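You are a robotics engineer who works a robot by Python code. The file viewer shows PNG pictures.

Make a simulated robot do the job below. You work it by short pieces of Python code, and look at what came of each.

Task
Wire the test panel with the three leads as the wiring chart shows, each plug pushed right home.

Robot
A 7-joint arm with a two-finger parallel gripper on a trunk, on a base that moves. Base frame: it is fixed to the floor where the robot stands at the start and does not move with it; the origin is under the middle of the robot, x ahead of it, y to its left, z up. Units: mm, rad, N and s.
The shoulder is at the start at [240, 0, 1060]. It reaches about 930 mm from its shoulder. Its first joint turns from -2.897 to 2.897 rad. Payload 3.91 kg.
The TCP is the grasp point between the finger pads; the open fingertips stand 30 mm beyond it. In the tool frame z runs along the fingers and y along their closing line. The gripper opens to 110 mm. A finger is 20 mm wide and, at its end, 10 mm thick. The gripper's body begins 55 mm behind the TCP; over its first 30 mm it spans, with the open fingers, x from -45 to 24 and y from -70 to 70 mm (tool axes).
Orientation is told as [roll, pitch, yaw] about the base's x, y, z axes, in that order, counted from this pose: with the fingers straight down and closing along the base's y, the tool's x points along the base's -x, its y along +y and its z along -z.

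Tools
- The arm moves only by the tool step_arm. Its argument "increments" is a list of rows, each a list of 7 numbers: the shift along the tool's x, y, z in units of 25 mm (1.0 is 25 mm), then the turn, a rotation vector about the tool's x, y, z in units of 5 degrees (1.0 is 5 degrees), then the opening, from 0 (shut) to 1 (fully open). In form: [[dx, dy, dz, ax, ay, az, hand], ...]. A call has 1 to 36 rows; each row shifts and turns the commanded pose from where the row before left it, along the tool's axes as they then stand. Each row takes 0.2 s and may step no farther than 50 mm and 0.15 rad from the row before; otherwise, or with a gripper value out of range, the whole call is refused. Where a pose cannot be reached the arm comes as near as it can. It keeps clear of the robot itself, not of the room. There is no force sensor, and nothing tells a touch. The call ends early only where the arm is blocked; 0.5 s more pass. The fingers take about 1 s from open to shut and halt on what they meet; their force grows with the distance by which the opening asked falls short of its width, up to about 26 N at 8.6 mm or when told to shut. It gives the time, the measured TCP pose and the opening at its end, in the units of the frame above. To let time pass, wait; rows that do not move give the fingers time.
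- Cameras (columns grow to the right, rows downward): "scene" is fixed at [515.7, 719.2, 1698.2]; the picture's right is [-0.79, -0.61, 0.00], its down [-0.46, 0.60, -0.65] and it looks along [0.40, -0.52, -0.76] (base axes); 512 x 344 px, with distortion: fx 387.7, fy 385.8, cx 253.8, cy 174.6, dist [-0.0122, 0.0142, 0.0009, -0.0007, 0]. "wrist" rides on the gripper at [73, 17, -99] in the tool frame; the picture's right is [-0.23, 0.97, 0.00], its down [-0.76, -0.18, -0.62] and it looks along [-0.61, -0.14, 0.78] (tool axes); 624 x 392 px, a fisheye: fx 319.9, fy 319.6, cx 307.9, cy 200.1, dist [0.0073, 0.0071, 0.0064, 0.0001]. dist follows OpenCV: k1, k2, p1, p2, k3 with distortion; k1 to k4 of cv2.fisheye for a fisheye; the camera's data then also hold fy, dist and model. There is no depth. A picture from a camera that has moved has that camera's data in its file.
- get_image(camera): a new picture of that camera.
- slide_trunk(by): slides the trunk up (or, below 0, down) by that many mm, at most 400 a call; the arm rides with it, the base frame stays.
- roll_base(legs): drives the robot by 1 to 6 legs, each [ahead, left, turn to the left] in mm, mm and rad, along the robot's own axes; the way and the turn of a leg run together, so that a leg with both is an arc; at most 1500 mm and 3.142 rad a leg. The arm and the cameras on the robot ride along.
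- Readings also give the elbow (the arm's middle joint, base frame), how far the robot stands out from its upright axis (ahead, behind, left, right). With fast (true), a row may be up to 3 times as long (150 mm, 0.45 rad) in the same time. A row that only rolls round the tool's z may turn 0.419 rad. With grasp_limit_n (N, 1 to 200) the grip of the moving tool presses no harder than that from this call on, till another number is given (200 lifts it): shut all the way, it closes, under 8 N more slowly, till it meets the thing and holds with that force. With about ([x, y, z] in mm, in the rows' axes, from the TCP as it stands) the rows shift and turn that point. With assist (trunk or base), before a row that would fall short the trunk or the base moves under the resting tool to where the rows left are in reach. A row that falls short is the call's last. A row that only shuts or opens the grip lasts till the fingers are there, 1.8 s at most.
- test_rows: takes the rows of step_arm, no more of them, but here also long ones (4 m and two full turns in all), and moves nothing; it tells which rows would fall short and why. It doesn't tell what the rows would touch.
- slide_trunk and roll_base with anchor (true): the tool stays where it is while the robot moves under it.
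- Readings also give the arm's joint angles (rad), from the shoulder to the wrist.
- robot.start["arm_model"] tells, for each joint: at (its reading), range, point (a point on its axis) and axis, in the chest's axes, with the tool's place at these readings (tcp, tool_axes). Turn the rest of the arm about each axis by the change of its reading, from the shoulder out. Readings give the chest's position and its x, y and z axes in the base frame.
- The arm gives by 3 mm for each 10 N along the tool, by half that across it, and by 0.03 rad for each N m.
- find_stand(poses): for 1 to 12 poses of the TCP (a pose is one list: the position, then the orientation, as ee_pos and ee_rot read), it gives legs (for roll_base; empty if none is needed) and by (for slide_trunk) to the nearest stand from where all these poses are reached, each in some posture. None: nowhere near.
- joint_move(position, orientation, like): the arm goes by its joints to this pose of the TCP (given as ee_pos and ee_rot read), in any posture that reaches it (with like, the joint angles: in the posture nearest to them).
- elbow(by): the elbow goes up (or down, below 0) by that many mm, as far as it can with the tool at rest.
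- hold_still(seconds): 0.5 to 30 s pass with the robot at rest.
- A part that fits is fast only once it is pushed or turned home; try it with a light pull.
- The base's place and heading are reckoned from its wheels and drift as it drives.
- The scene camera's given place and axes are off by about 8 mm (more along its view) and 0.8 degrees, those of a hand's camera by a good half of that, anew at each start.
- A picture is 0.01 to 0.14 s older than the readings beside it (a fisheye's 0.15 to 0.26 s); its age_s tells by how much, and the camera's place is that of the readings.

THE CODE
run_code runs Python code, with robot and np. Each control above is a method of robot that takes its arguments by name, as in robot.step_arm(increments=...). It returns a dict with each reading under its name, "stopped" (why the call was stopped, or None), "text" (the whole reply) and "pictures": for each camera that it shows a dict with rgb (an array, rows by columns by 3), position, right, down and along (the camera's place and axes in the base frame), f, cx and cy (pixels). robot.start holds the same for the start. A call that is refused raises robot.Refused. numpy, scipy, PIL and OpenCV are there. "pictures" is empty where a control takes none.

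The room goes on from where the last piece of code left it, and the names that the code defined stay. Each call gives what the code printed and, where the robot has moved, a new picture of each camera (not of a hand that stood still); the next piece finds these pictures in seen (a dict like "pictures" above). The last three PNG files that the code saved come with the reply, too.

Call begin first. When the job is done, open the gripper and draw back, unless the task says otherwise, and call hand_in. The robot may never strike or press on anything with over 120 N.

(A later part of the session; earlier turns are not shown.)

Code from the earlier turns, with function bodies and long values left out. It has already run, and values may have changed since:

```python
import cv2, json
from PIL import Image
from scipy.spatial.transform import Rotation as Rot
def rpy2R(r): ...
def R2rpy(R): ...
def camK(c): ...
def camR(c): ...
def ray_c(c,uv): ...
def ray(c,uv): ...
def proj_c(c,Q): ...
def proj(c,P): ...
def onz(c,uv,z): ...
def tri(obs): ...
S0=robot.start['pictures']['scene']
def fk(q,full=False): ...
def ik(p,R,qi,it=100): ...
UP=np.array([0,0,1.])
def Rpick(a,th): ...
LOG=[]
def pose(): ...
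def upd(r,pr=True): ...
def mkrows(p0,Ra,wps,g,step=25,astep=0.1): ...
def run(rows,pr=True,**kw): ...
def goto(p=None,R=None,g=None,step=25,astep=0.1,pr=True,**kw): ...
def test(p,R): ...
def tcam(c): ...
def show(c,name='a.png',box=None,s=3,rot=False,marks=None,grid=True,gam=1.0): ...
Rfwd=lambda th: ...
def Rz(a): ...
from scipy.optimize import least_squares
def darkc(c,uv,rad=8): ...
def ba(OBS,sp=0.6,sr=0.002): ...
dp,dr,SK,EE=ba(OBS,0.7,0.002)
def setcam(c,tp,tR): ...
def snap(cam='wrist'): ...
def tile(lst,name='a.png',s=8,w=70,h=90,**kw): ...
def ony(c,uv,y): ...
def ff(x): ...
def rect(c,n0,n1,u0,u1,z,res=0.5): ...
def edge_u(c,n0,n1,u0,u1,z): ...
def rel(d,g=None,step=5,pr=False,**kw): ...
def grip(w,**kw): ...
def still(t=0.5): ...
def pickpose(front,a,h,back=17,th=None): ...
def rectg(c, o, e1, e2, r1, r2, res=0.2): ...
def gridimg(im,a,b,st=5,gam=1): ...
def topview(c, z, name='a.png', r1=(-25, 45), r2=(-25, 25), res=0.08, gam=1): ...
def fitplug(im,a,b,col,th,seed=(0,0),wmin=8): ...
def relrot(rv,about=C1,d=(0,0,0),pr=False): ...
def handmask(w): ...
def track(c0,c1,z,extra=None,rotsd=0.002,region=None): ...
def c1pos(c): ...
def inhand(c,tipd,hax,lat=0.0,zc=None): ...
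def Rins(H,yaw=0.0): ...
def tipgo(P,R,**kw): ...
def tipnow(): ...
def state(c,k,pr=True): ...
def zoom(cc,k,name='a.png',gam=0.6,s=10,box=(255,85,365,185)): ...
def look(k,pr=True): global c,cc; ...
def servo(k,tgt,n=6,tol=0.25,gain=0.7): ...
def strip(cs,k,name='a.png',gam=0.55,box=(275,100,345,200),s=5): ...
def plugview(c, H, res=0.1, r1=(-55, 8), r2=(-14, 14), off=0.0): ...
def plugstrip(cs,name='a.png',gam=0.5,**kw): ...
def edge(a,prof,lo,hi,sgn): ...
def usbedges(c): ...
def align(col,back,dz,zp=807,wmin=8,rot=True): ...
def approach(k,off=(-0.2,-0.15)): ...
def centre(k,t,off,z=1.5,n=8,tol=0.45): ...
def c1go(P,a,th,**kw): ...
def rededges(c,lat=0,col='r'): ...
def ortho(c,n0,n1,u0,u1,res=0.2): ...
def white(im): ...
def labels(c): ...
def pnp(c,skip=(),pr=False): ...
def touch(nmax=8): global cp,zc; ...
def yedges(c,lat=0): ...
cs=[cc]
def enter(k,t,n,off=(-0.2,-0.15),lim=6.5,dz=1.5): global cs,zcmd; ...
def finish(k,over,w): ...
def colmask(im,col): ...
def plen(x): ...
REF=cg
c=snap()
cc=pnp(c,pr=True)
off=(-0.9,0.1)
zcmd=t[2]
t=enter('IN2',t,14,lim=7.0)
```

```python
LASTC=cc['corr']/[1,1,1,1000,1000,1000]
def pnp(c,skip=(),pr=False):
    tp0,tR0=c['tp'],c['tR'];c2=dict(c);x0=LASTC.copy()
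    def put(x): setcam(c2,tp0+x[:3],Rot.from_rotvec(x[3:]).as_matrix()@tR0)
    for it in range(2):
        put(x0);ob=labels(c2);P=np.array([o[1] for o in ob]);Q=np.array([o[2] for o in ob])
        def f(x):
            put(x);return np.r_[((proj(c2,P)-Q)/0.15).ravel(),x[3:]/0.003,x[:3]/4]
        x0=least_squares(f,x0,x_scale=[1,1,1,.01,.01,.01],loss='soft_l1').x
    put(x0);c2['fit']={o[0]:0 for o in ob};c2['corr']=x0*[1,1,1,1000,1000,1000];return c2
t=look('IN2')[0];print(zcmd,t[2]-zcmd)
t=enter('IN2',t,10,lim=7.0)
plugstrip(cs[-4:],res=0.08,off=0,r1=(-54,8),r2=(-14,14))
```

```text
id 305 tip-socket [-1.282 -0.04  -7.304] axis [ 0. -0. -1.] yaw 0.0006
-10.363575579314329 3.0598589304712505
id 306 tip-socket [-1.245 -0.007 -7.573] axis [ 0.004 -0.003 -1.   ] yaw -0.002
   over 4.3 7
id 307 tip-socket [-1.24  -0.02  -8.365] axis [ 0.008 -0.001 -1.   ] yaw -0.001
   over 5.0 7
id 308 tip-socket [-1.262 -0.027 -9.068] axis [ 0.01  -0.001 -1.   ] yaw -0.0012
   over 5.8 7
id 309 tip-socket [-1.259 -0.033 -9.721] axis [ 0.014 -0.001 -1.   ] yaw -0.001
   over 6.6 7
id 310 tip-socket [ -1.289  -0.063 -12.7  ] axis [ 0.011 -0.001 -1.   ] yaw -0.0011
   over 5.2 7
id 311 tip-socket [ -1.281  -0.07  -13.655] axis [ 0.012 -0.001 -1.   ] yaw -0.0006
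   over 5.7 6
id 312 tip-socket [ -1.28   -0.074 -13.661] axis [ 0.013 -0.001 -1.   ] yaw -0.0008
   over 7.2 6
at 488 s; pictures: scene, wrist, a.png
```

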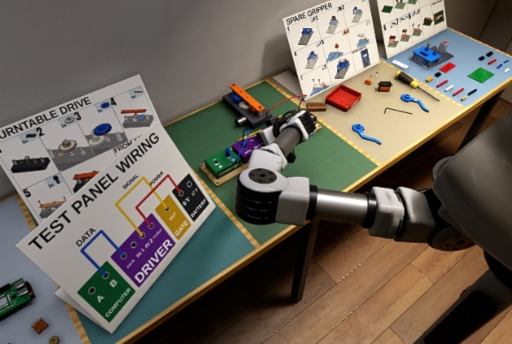

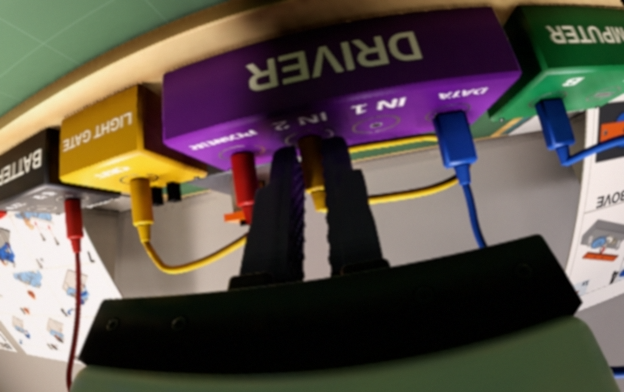

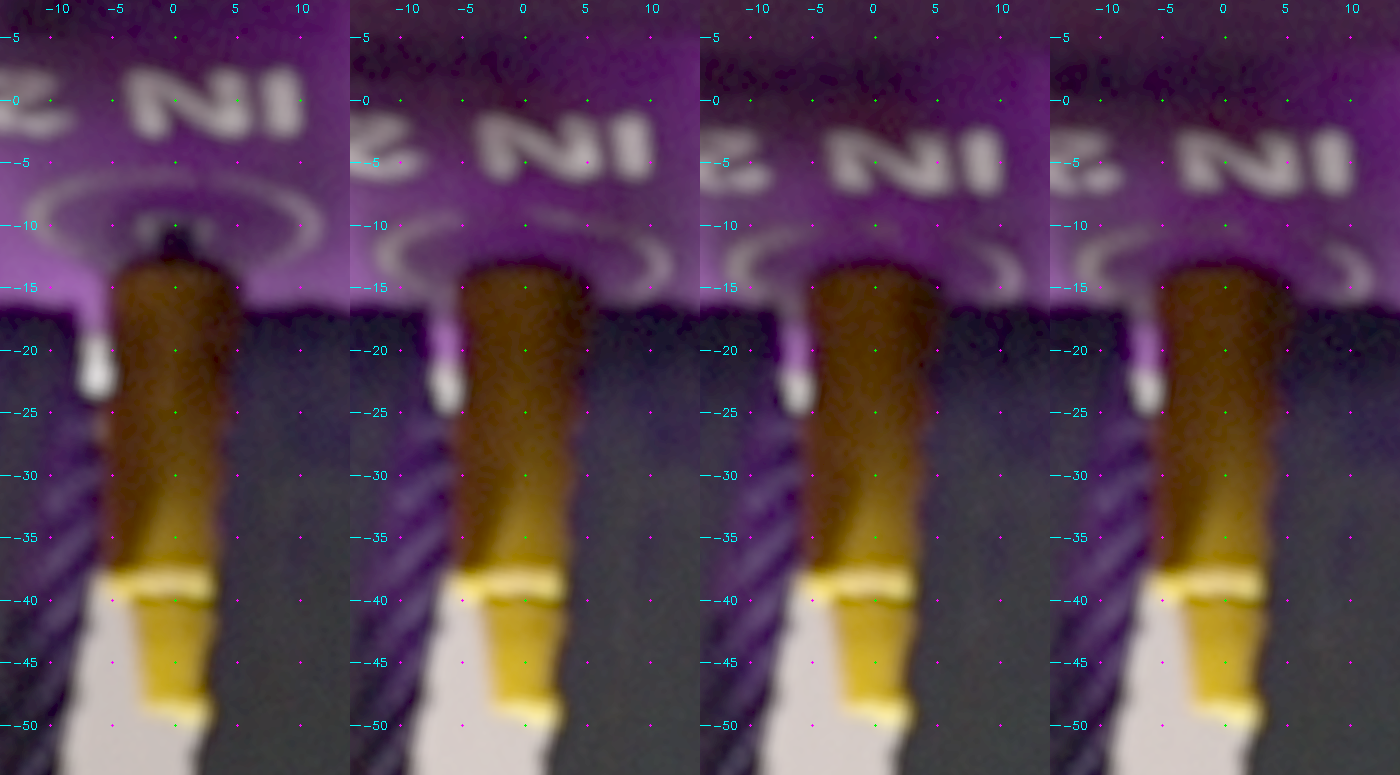

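```python
t=enter('IN2',t,1,lim=7.0)
finish('IN2',t[2]-zcmd-0.3,19)
rel([-30,0,8],step=6);rel([-50,0,20],step=10);still();c=snap();show(c,'b.png',s=2,rot=True)
```

```text
id 313 tip-socket [ -1.21   -0.066 -13.71 ] axis [ 0.016 -0.    -1.   ] yaw -0.0007
   over 8.7 6
id 314 tip-socket [ -1.276  -0.059 -13.646] axis [-0.003 -0.002 -1.   ] yaw -0.0005
id 315 tip-socket [ -1.326  -0.075 -13.611] axis [-0.009 -0.003 -1.   ] yaw -0.0001
id 316 tip-socket [ -1.232  -0.078 -13.684] axis [ 0.009  0.    -1.   ] yaw -0.0
id 317 tip-socket [ -1.269  -0.072 -13.657] axis [-0.001  0.    -1.   ] yaw 0.0013
t 495.5 p [980.155 287.756 877.7  ] z [ 0.71   0.01  -0.704] x [-0.704 -0.011 -0.71 ] w 18.6 q [-0.93   1.688  1.869  2.023  2.431  1.009  1.672] stop None
at 500 s; pictures: scene, wrist, a.png, b.png
```

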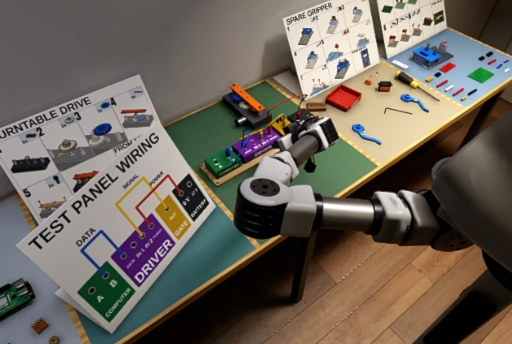

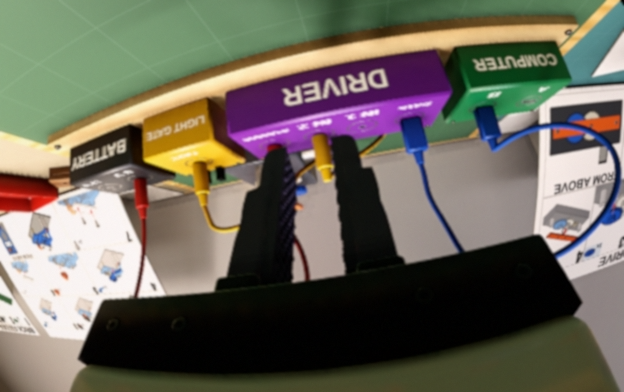

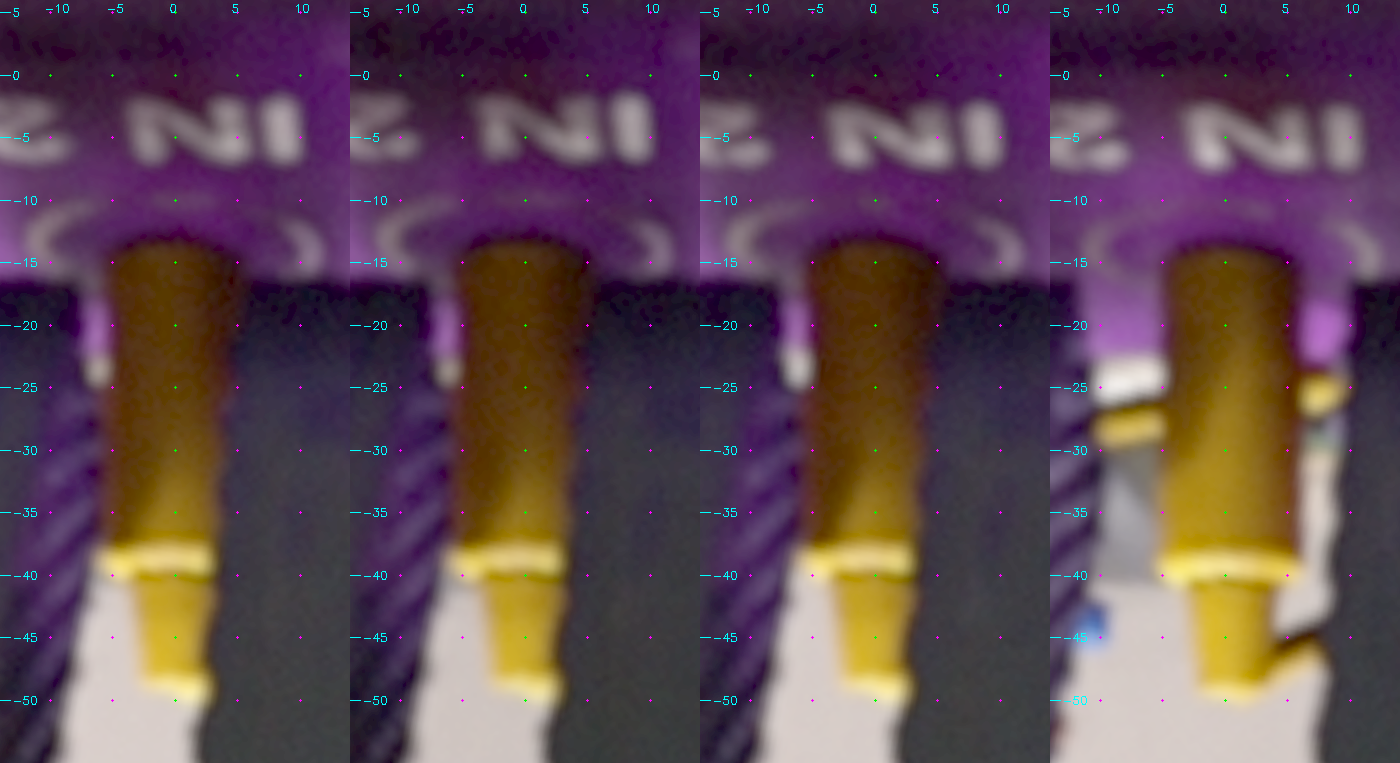

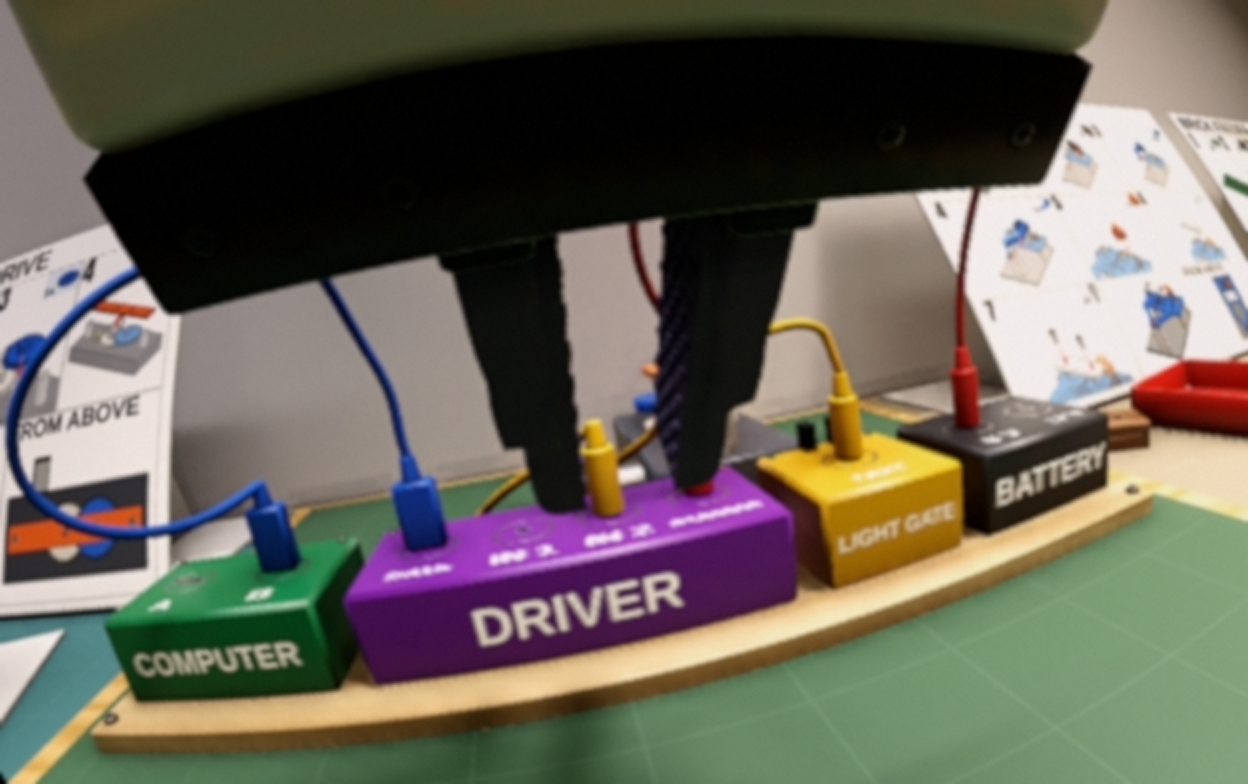

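```python
rel([-15,0,10],step=10,g=1.0);grip(110)
Rv=pose()[1];tiles=[];views=[]
for u,ks in [(365,['B','DATA']),(265,['IN2','POW']),(155,['OUT','V6'])]:
    goto([915,u,900],Rv,step=15,pr=False);still();c=snap();views.append(c)
    try: cc=pnp(c)
    except Exception as e: cc=c;print('raw pose',u)
    print(u,list(cc.get('fit',{})),cc.get('corr'))
    for k in ks:
        im,a_,b_=rectg(cc,SK[k],UP,np.array([0,-1.,0]),(-14,44),(-15,15),0.13);g=gridimg(im,a_,b_,gam=0.6);cv2.putText(g,k,(150,40),0,0.7,(255,255,255),2);tiles.append(g)
Image.fromarray(np.hstack(tiles)).save('a.png')
show(views[1],'b.png',s=2,rot=True)
```

```text
t 501.1 p [884.496 288.335 916.7  ] z [ 0.708  0.011 -0.706] x [-0.706 -0.011 -0.708] w 109.6 q [-1.091  1.77   1.789  2.354  2.416  1.141  1.574] stop None
365 ['LA', 'LB', 'LDATA', 'LIN1', 'LIN2', 'LPOW'] [ 0.529 -0.899 -1.316  0.624  0.04  -2.347]
265 ['LA', 'LB', 'LDATA', 'LIN1', 'LIN2', 'LOUT', 'LPOW', 'LV12', 'LV6'] [-0.194 -0.801 -1.611  1.028  0.06  -1.39 ]
155 ['LDATA', 'LIN1', 'LIN2', 'LOUT', 'LPOW', 'LV12', 'LV6'] [-1.641 -2.899 -1.238  1.739  0.106 -0.571]
at 508 s; pictures: scene, wrist, a.png, b.png
```

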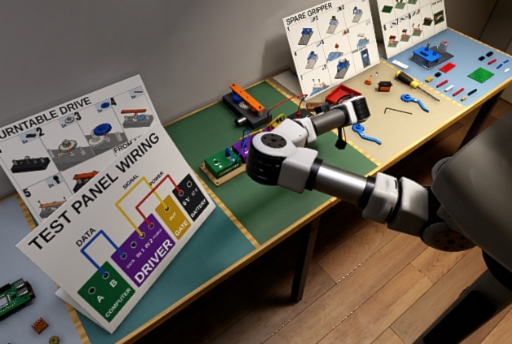

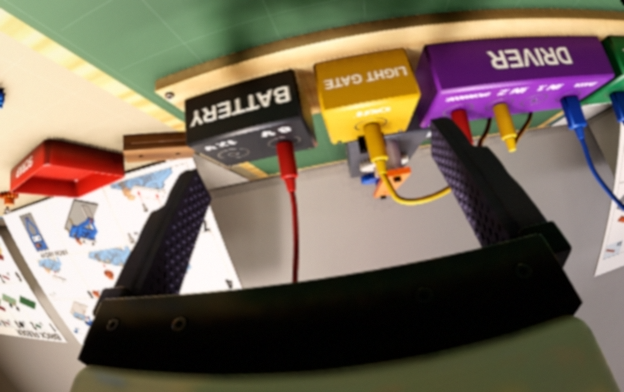

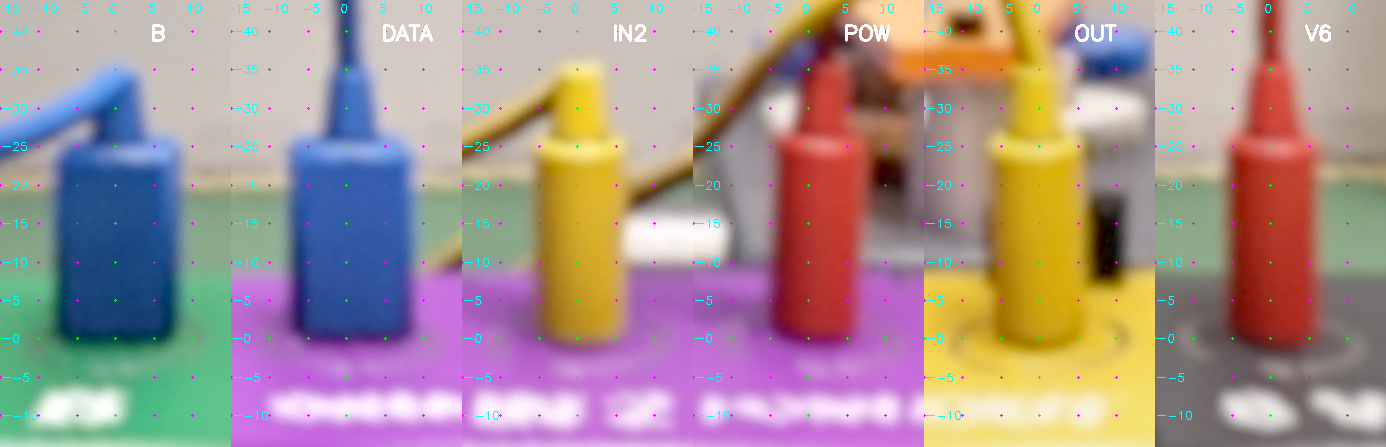

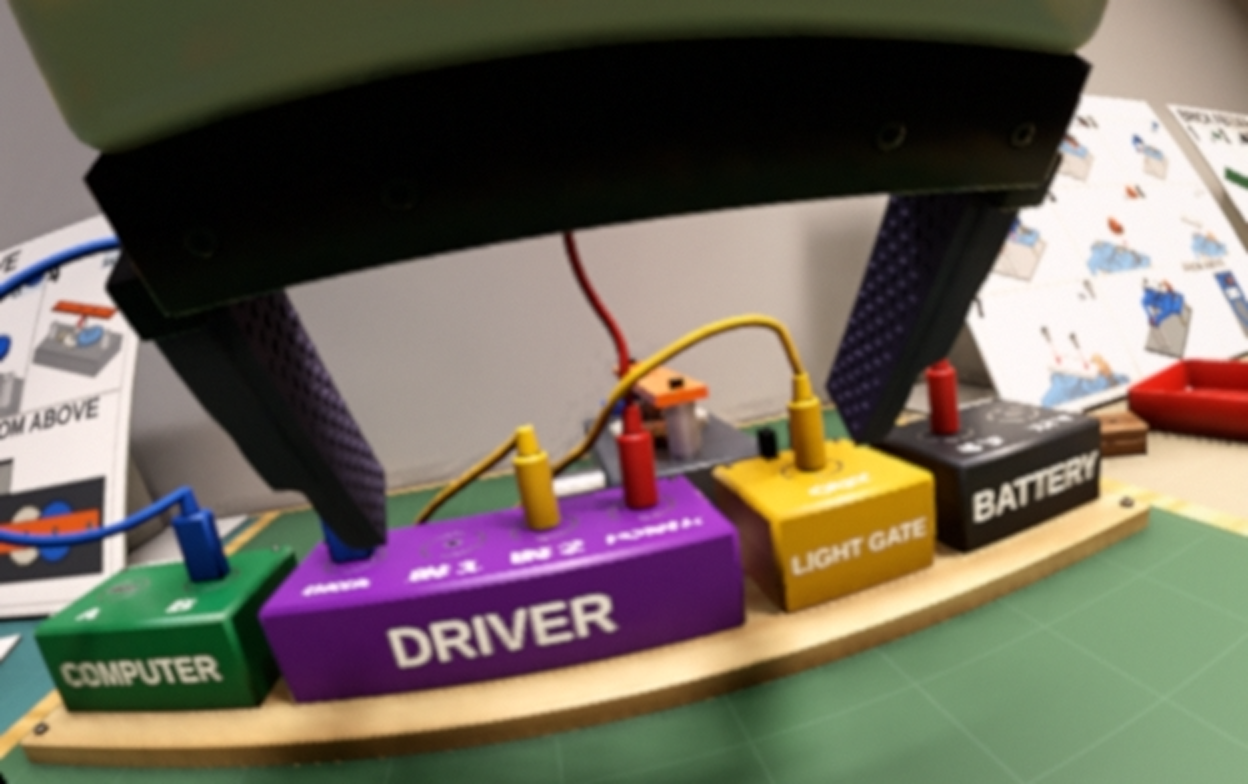

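```python
goto([925,245,895],Rv,step=15,pr=False);still();c_a=snap();still(10);c_b=snap()
tiles=[]
for x in (LOG[139],LOG[164],LOG[289],views[1],c_a,c_b):
    try: cc=pnp(x)
    except Exception as e: cc=x;print('raw')
    im,a_,b_=rectg(cc,SK['POW'],UP,np.array([0,-1.,0]),(-10,44),(-12,12),0.1);g=gridimg(im,a_,b_,gam=0.6);cv2.putText(g,str(x['id']),(150,40),0,0.7,(255,255,255),2);tiles.append(g)
Image.fromarray(np.hstack(tiles)).save('a.png')
```

```text
at 520 s; pictures: scene, wrist, a.png
```

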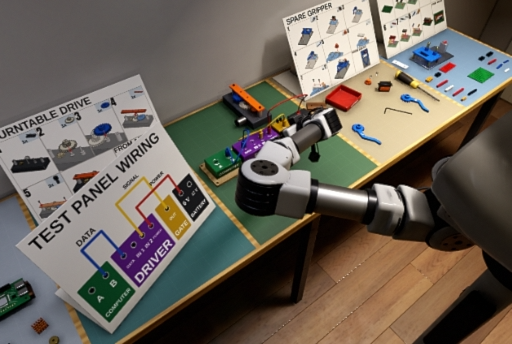

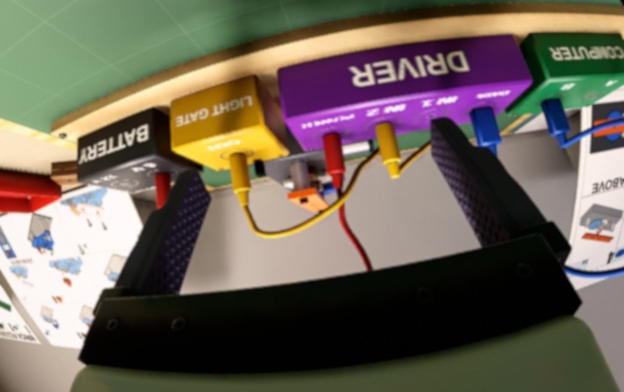

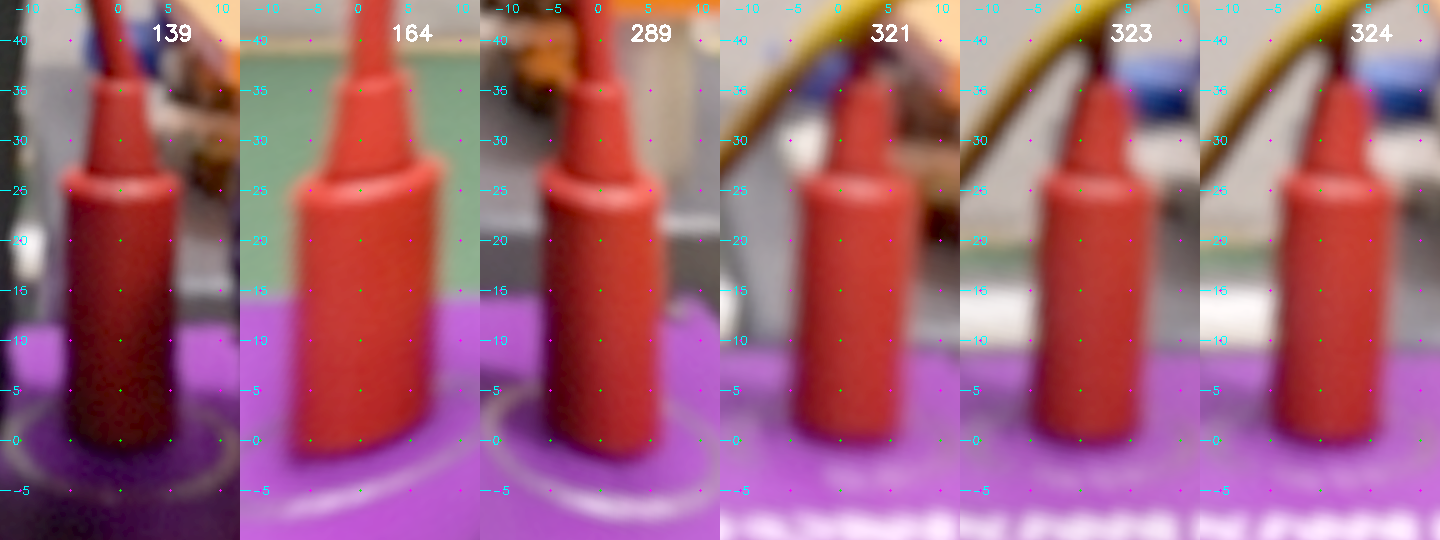

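```python
tiles=[]
for x in (LOG[140],LOG[261],LOG[279],views[0],views[1],c_b):
    try: cc=pnp(x)
    except Exception as e: cc=x;print('raw')
    print(x['id'],cc['position']-SK['POW'],list(cc.get('fit',{})))
    im,a_,b_=rectg(cc,SK['POW'],UP,np.array([0,-1.,0]),(-10,44),(-12,12),0.1);g=gridimg(im,a_,b_,gam=0.6);cv2.putText(g,str(x['id']),(150,40),0,0.7,(255,255,255),2);tiles.append(g)
Image.fromarray(np.hstack(tiles)).save('a.png')
```

```text
140 [-199.468  -21.995   82.724] ['LB', 'LDATA', 'LIN1', 'LIN2', 'LOUT', 'LPOW', 'LV12', 'LV6']
261 [-205.969  -86.638   83.365] ['LDATA', 'LIN2', 'LOUT', 'LPOW', 'LV12', 'LV6']
279 [-239.022   70.766  103.012] ['LA', 'LB', 'LDATA', 'LIN1', 'LIN2', 'LOUT', 'LPOW', 'LV12', 'LV6']
320 [-208.36   127.102   67.93 ] ['LA', 'LB', 'LDATA', 'LIN1', 'LIN2', 'LPOW']
321 [-210.586   25.334   70.494] ['LA', 'LB', 'LDATA', 'LIN1', 'LIN2', 'LOUT', 'LPOW', 'LV12', 'LV6']
324 [-197.267    5.389   65.003] ['LB', 'LDATA', 'LIN1', 'LIN2', 'LOUT', 'LPOW', 'LV12', 'LV6']
at 520 s; pictures: a.png
```

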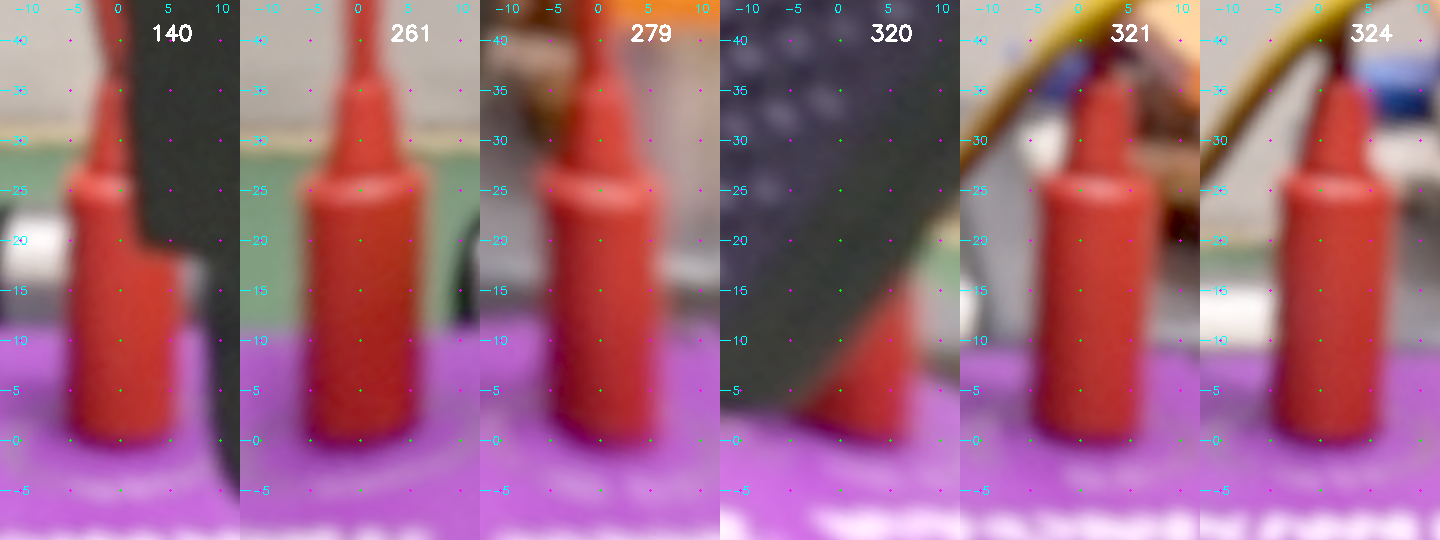

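```python
H=dict(tip=np.array([12.04,0.89,45.57]),a=np.array([0.621,0,0.784]),up=np.array([0.784,0,-0.621]));Ri=Rins(H)
grip(21)
tipgo(SK['POW']+[-45,0,3],Ri,step=10)
t=look('POW')[0];rel(np.array([-22,-0.3,-5.5])-t,step=4)
t=look('POW')[0];c1_=cc
rel(np.array([-9,-0.3,-6.5])-t,step=3);t=look('POW')[0];c2_=cc
Image.fromarray(np.hstack([show(x,None,box=(220,70,420,270),s=3,rot=True,gam=0.6) for x in (c1_,c2_)])).save('a.png')
```

```text
t 521.8 p [926.422 244.381 894.9  ] z [ 0.708  0.011 -0.706] x [-0.706 -0.011 -0.708] w 21.0 q [-0.904  1.71   1.827  2.196  2.438  1.171  1.555] stop None
t 522.6 p [937.885 254.115 891.9  ] z [ 0.62   0.001 -0.784] x [-0.784 -0.006 -0.62 ] w 21.0 q [-0.899  1.737  1.81   2.11   2.248  1.11   1.679] stop None
id 325 tip-socket [-44.46   -0.824   3.139] axis [ 0.    -0.001 -1.   ] yaw -0.0074
id 326 tip-socket [-22.608   0.046  -6.947] axis [ 0.001 -0.    -1.   ] yaw -0.0067
id 327 tip-socket [-9.193  0.069 -6.397] axis [ 0.001 -0.001 -1.   ] yaw -0.0069
at 527 s; pictures: scene, wrist, a.png
```

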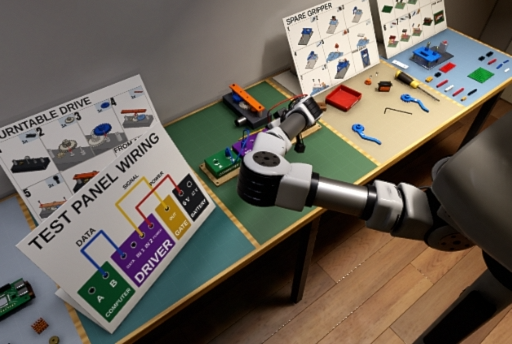

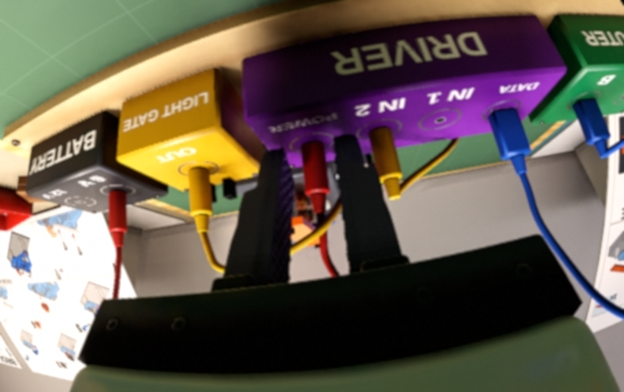

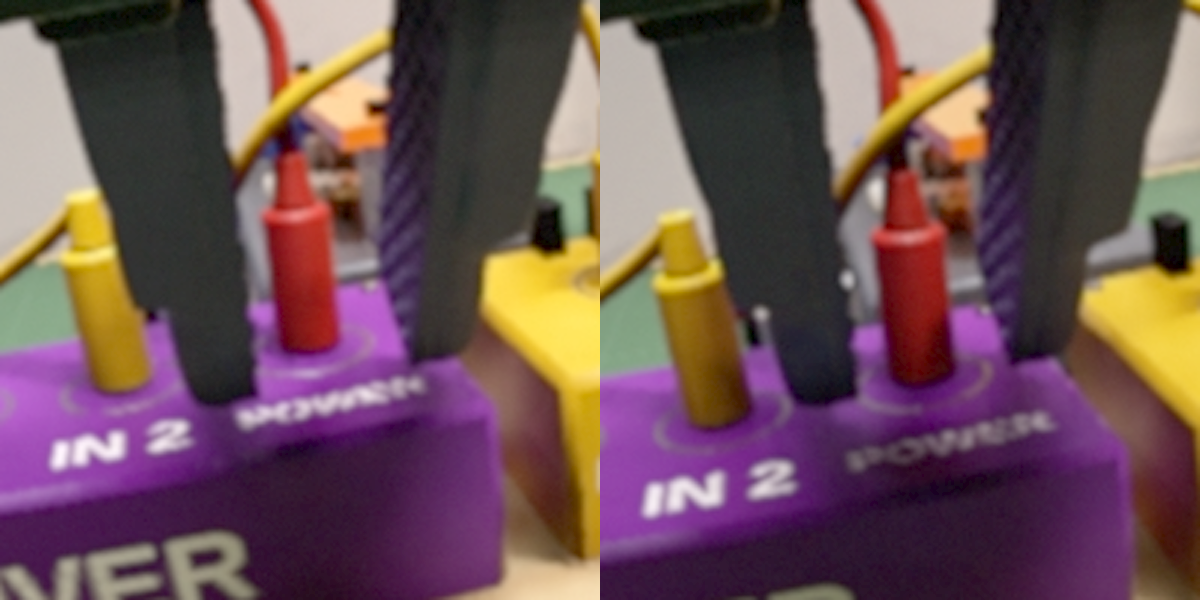

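```python
rel(np.array([-0.2,0.1,-8.0])-t,step=3);t=look('POW')[0]
if np.linalg.norm(t-[-0.2,0.1,-8])>0.9:
    rel((np.array([-0.2,0.1,-8.0])-t)*0.6);t=look('POW')[0]
grip(15);grip(0);t=look('POW')[0];ca=cc
rel([0,0,-6.5],step=2);t=look('POW')[0];cb=cc
finish('POW',6.3,21)
plugstrip([LOG[137],ca,cb],'b.png',res=0.08,off=0,r1=(-55,6),r2=(-14,14))
```

```text
id 328 tip-socket [ 0.057  0.212 -7.777] axis [ 0.002 -0.001 -1.   ] yaw -0.0059
t 529.7 p [981.853 255.684 879.7  ] z [ 0.623  0.003 -0.782] x [-0.782 -0.006 -0.623] w 15.1 q [-0.834  1.712  1.833  1.955  2.227  1.051  1.752] stop None
t 530.3 p [981.881 255.588 879.8  ] z [ 0.623  0.003 -0.782] x [-0.782 -0.006 -0.623] w 10.4 q [-0.834  1.712  1.833  1.955  2.227  1.051  1.752] stop None
id 329 tip-socket [ 0.026  0.142 -7.7  ] axis [ 0.002 -0.001 -1.   ] yaw -0.0061
id 330 tip-socket [ 0.085  0.119 -7.933] axis [ 0.01   0.002 -1.   ] yaw -0.0058
id 331 tip-socket [ 0.051  0.113 -7.886] axis [ 0.002  0.003 -1.   ] yaw -0.0035
id 332 tip-socket [ 0.016  0.103 -7.865] axis [-0.003  0.003 -1.   ] yaw -0.0033
id 333 tip-socket [ 0.107  0.109 -7.977] axis [ 0.013  0.003 -1.   ] yaw -0.0057
id 334 tip-socket [ 0.036  0.097 -7.935] axis [ 0.003  0.004 -1.   ] yaw -0.0041
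t 538.6 p [982.295 251.962 879.2  ] z [ 0.619 -0.001 -0.785] x [-0.785 -0.01  -0.619] w 21.5 q [-0.834  1.691  1.827  1.955  2.238  1.059  1.756] stop None
at 539 s; pictures: scene, wrist, a.png, b.png
```

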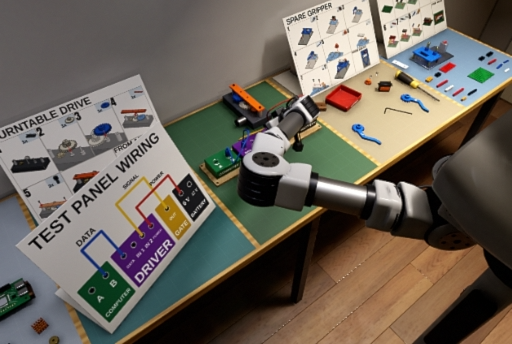

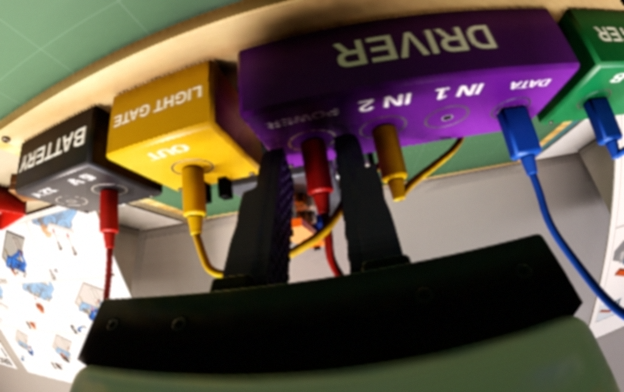

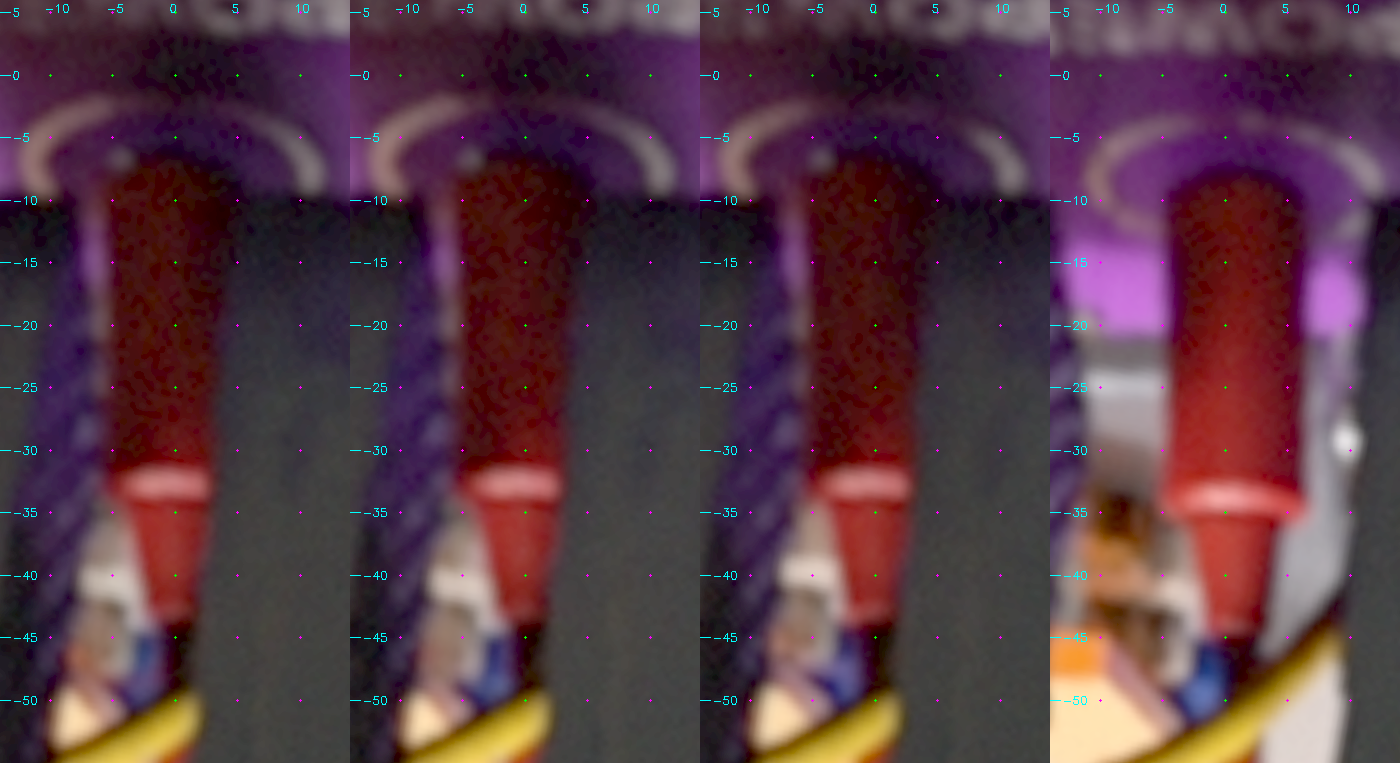

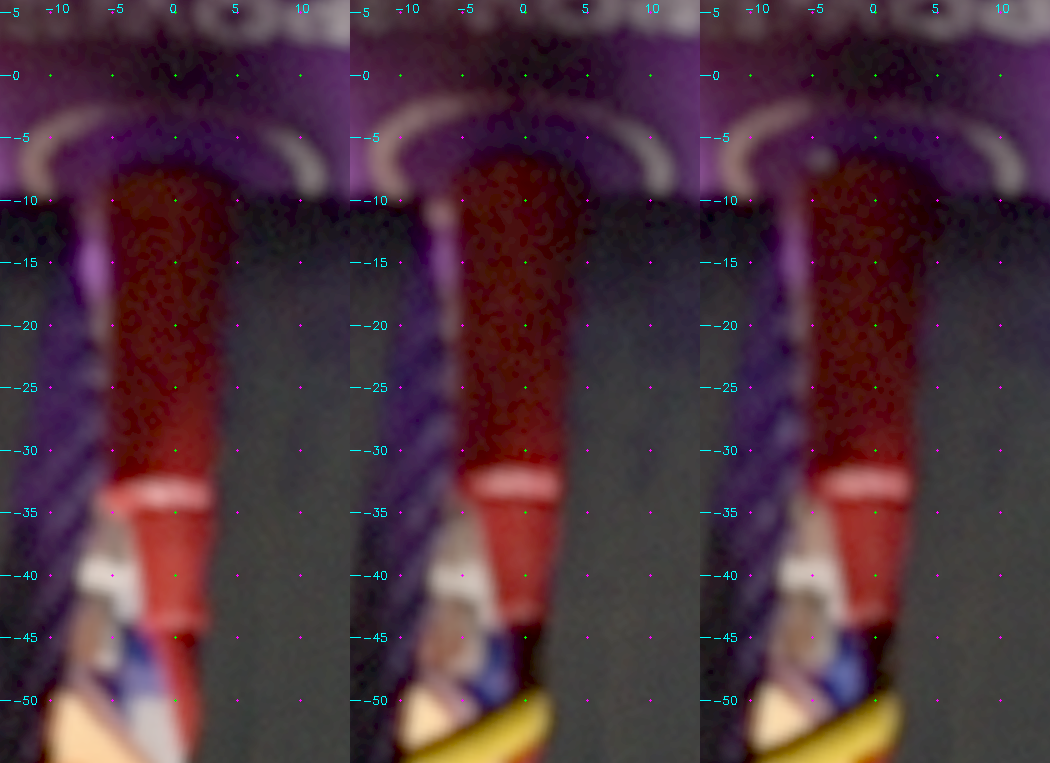

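```python
rel([-30,0,6],step=5);rel([-60,0,25],step=10);grip(110)
tiles=[];views=[]
for u,ks in [(365,['B','DATA']),(265,['IN2','POW']),(155,['OUT','V6'])]:
    goto([915,u,900],Rv,step=15,pr=False);still();c=snap();views.append(c);cc=pnp(c)
    for k in ks:
        im,a_,b_=rectg(cc,SK[k],UP,np.array([0,-1.,0]),(-14,44),(-15,15),0.13);g=gridimg(im,a_,b_,gam=0.6);cv2.putText(g,k,(150,40),0,0.7,(255,255,255),2);tiles.append(g)
Image.fromarray(np.hstack(tiles)).save('a.png')
goto([820,200,980],Rfwd(0.4));goto([700,120,1080],Rfwd(0.2));still(3)
sc=snap('scene');Image.fromarray(np.vstack([show(S0,None,box=(130,20,512,250),s=3,grid=False),show(sc,None,box=(130,20,512,250),s=3,grid=False)])).save('b.png')
```

```text
t 544.0 p [892.158 253.602 909.9  ] z [ 0.623  0.003 -0.783] x [-0.783 -0.009 -0.623] w 110.0 q [-0.965  1.78   1.756  2.269  2.227  1.18   1.616] stop None
t 553.0 p [819.312 200.694 979.5  ] z [ 0.39   0.007 -0.921] x [-0.921  0.    -0.39 ] w 110.0 q [-0.878  1.791  1.456  2.293  1.731  1.464  1.684] stop None
t 555.0 p [ 701.265  121.107 1080.6  ] z [ 0.201  0.001 -0.98 ] x [-0.98   0.    -0.201] w 110.0 q [-0.658  1.946  1.147  2.276  1.216  1.655  1.443] stop None
at 558 s; pictures: scene, wrist, a.png, b.png
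```

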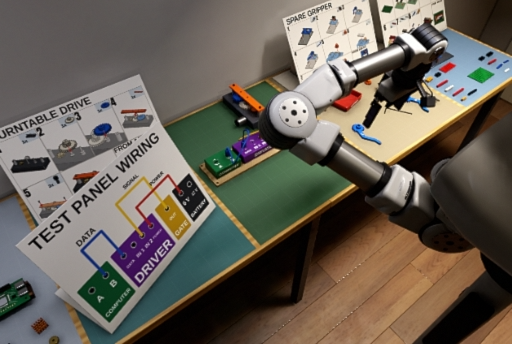

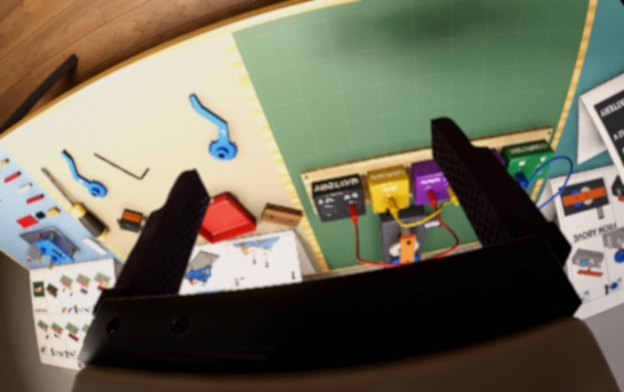

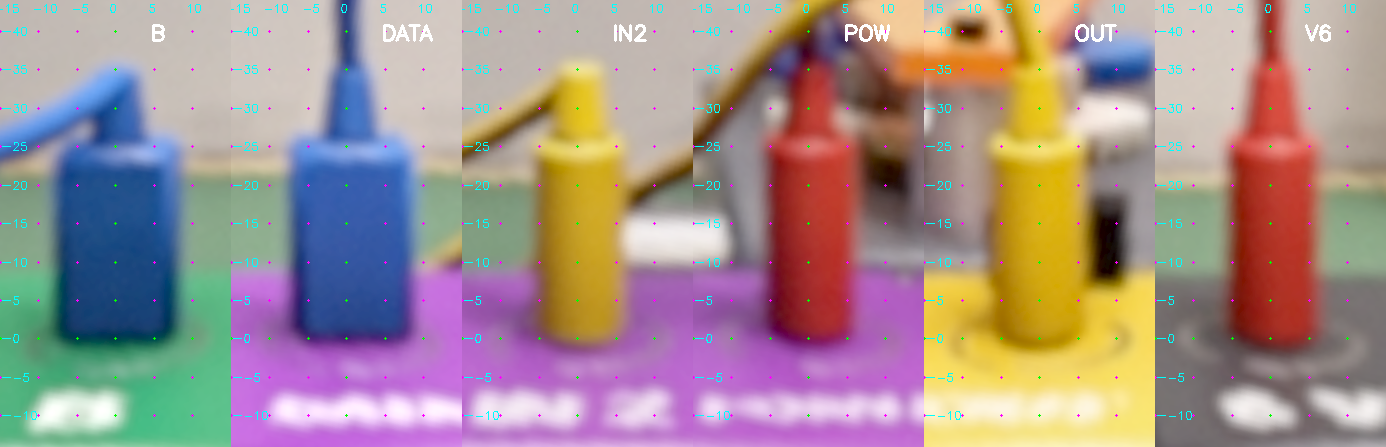

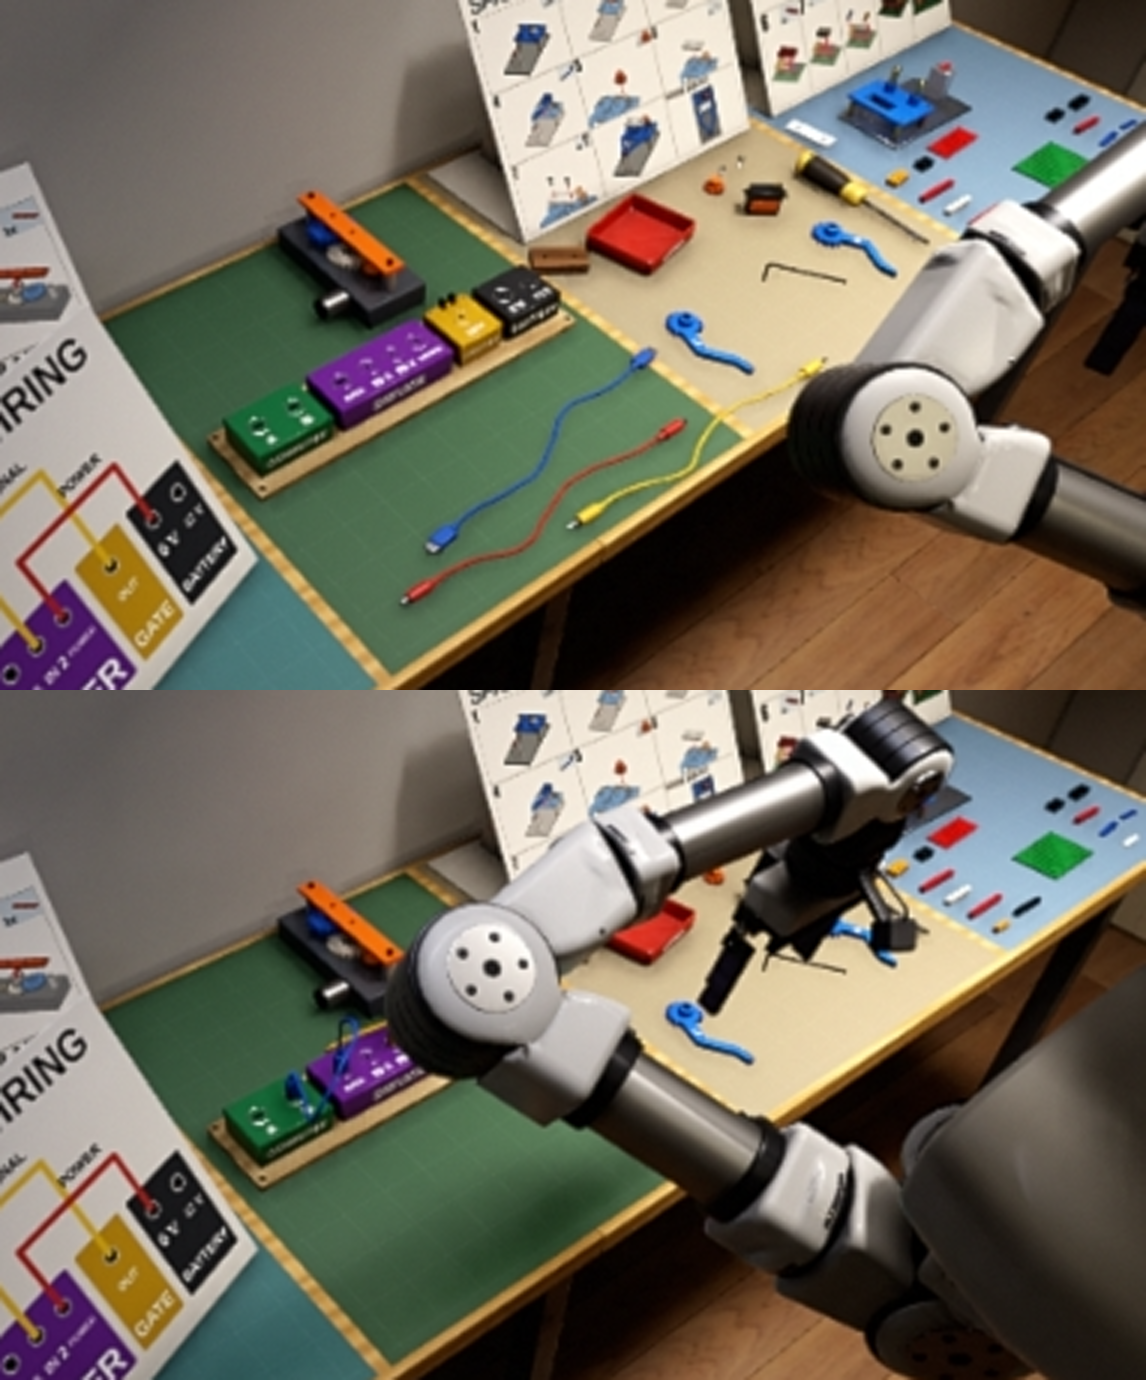

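Request:
hand_in()

```text
Handed in.
```

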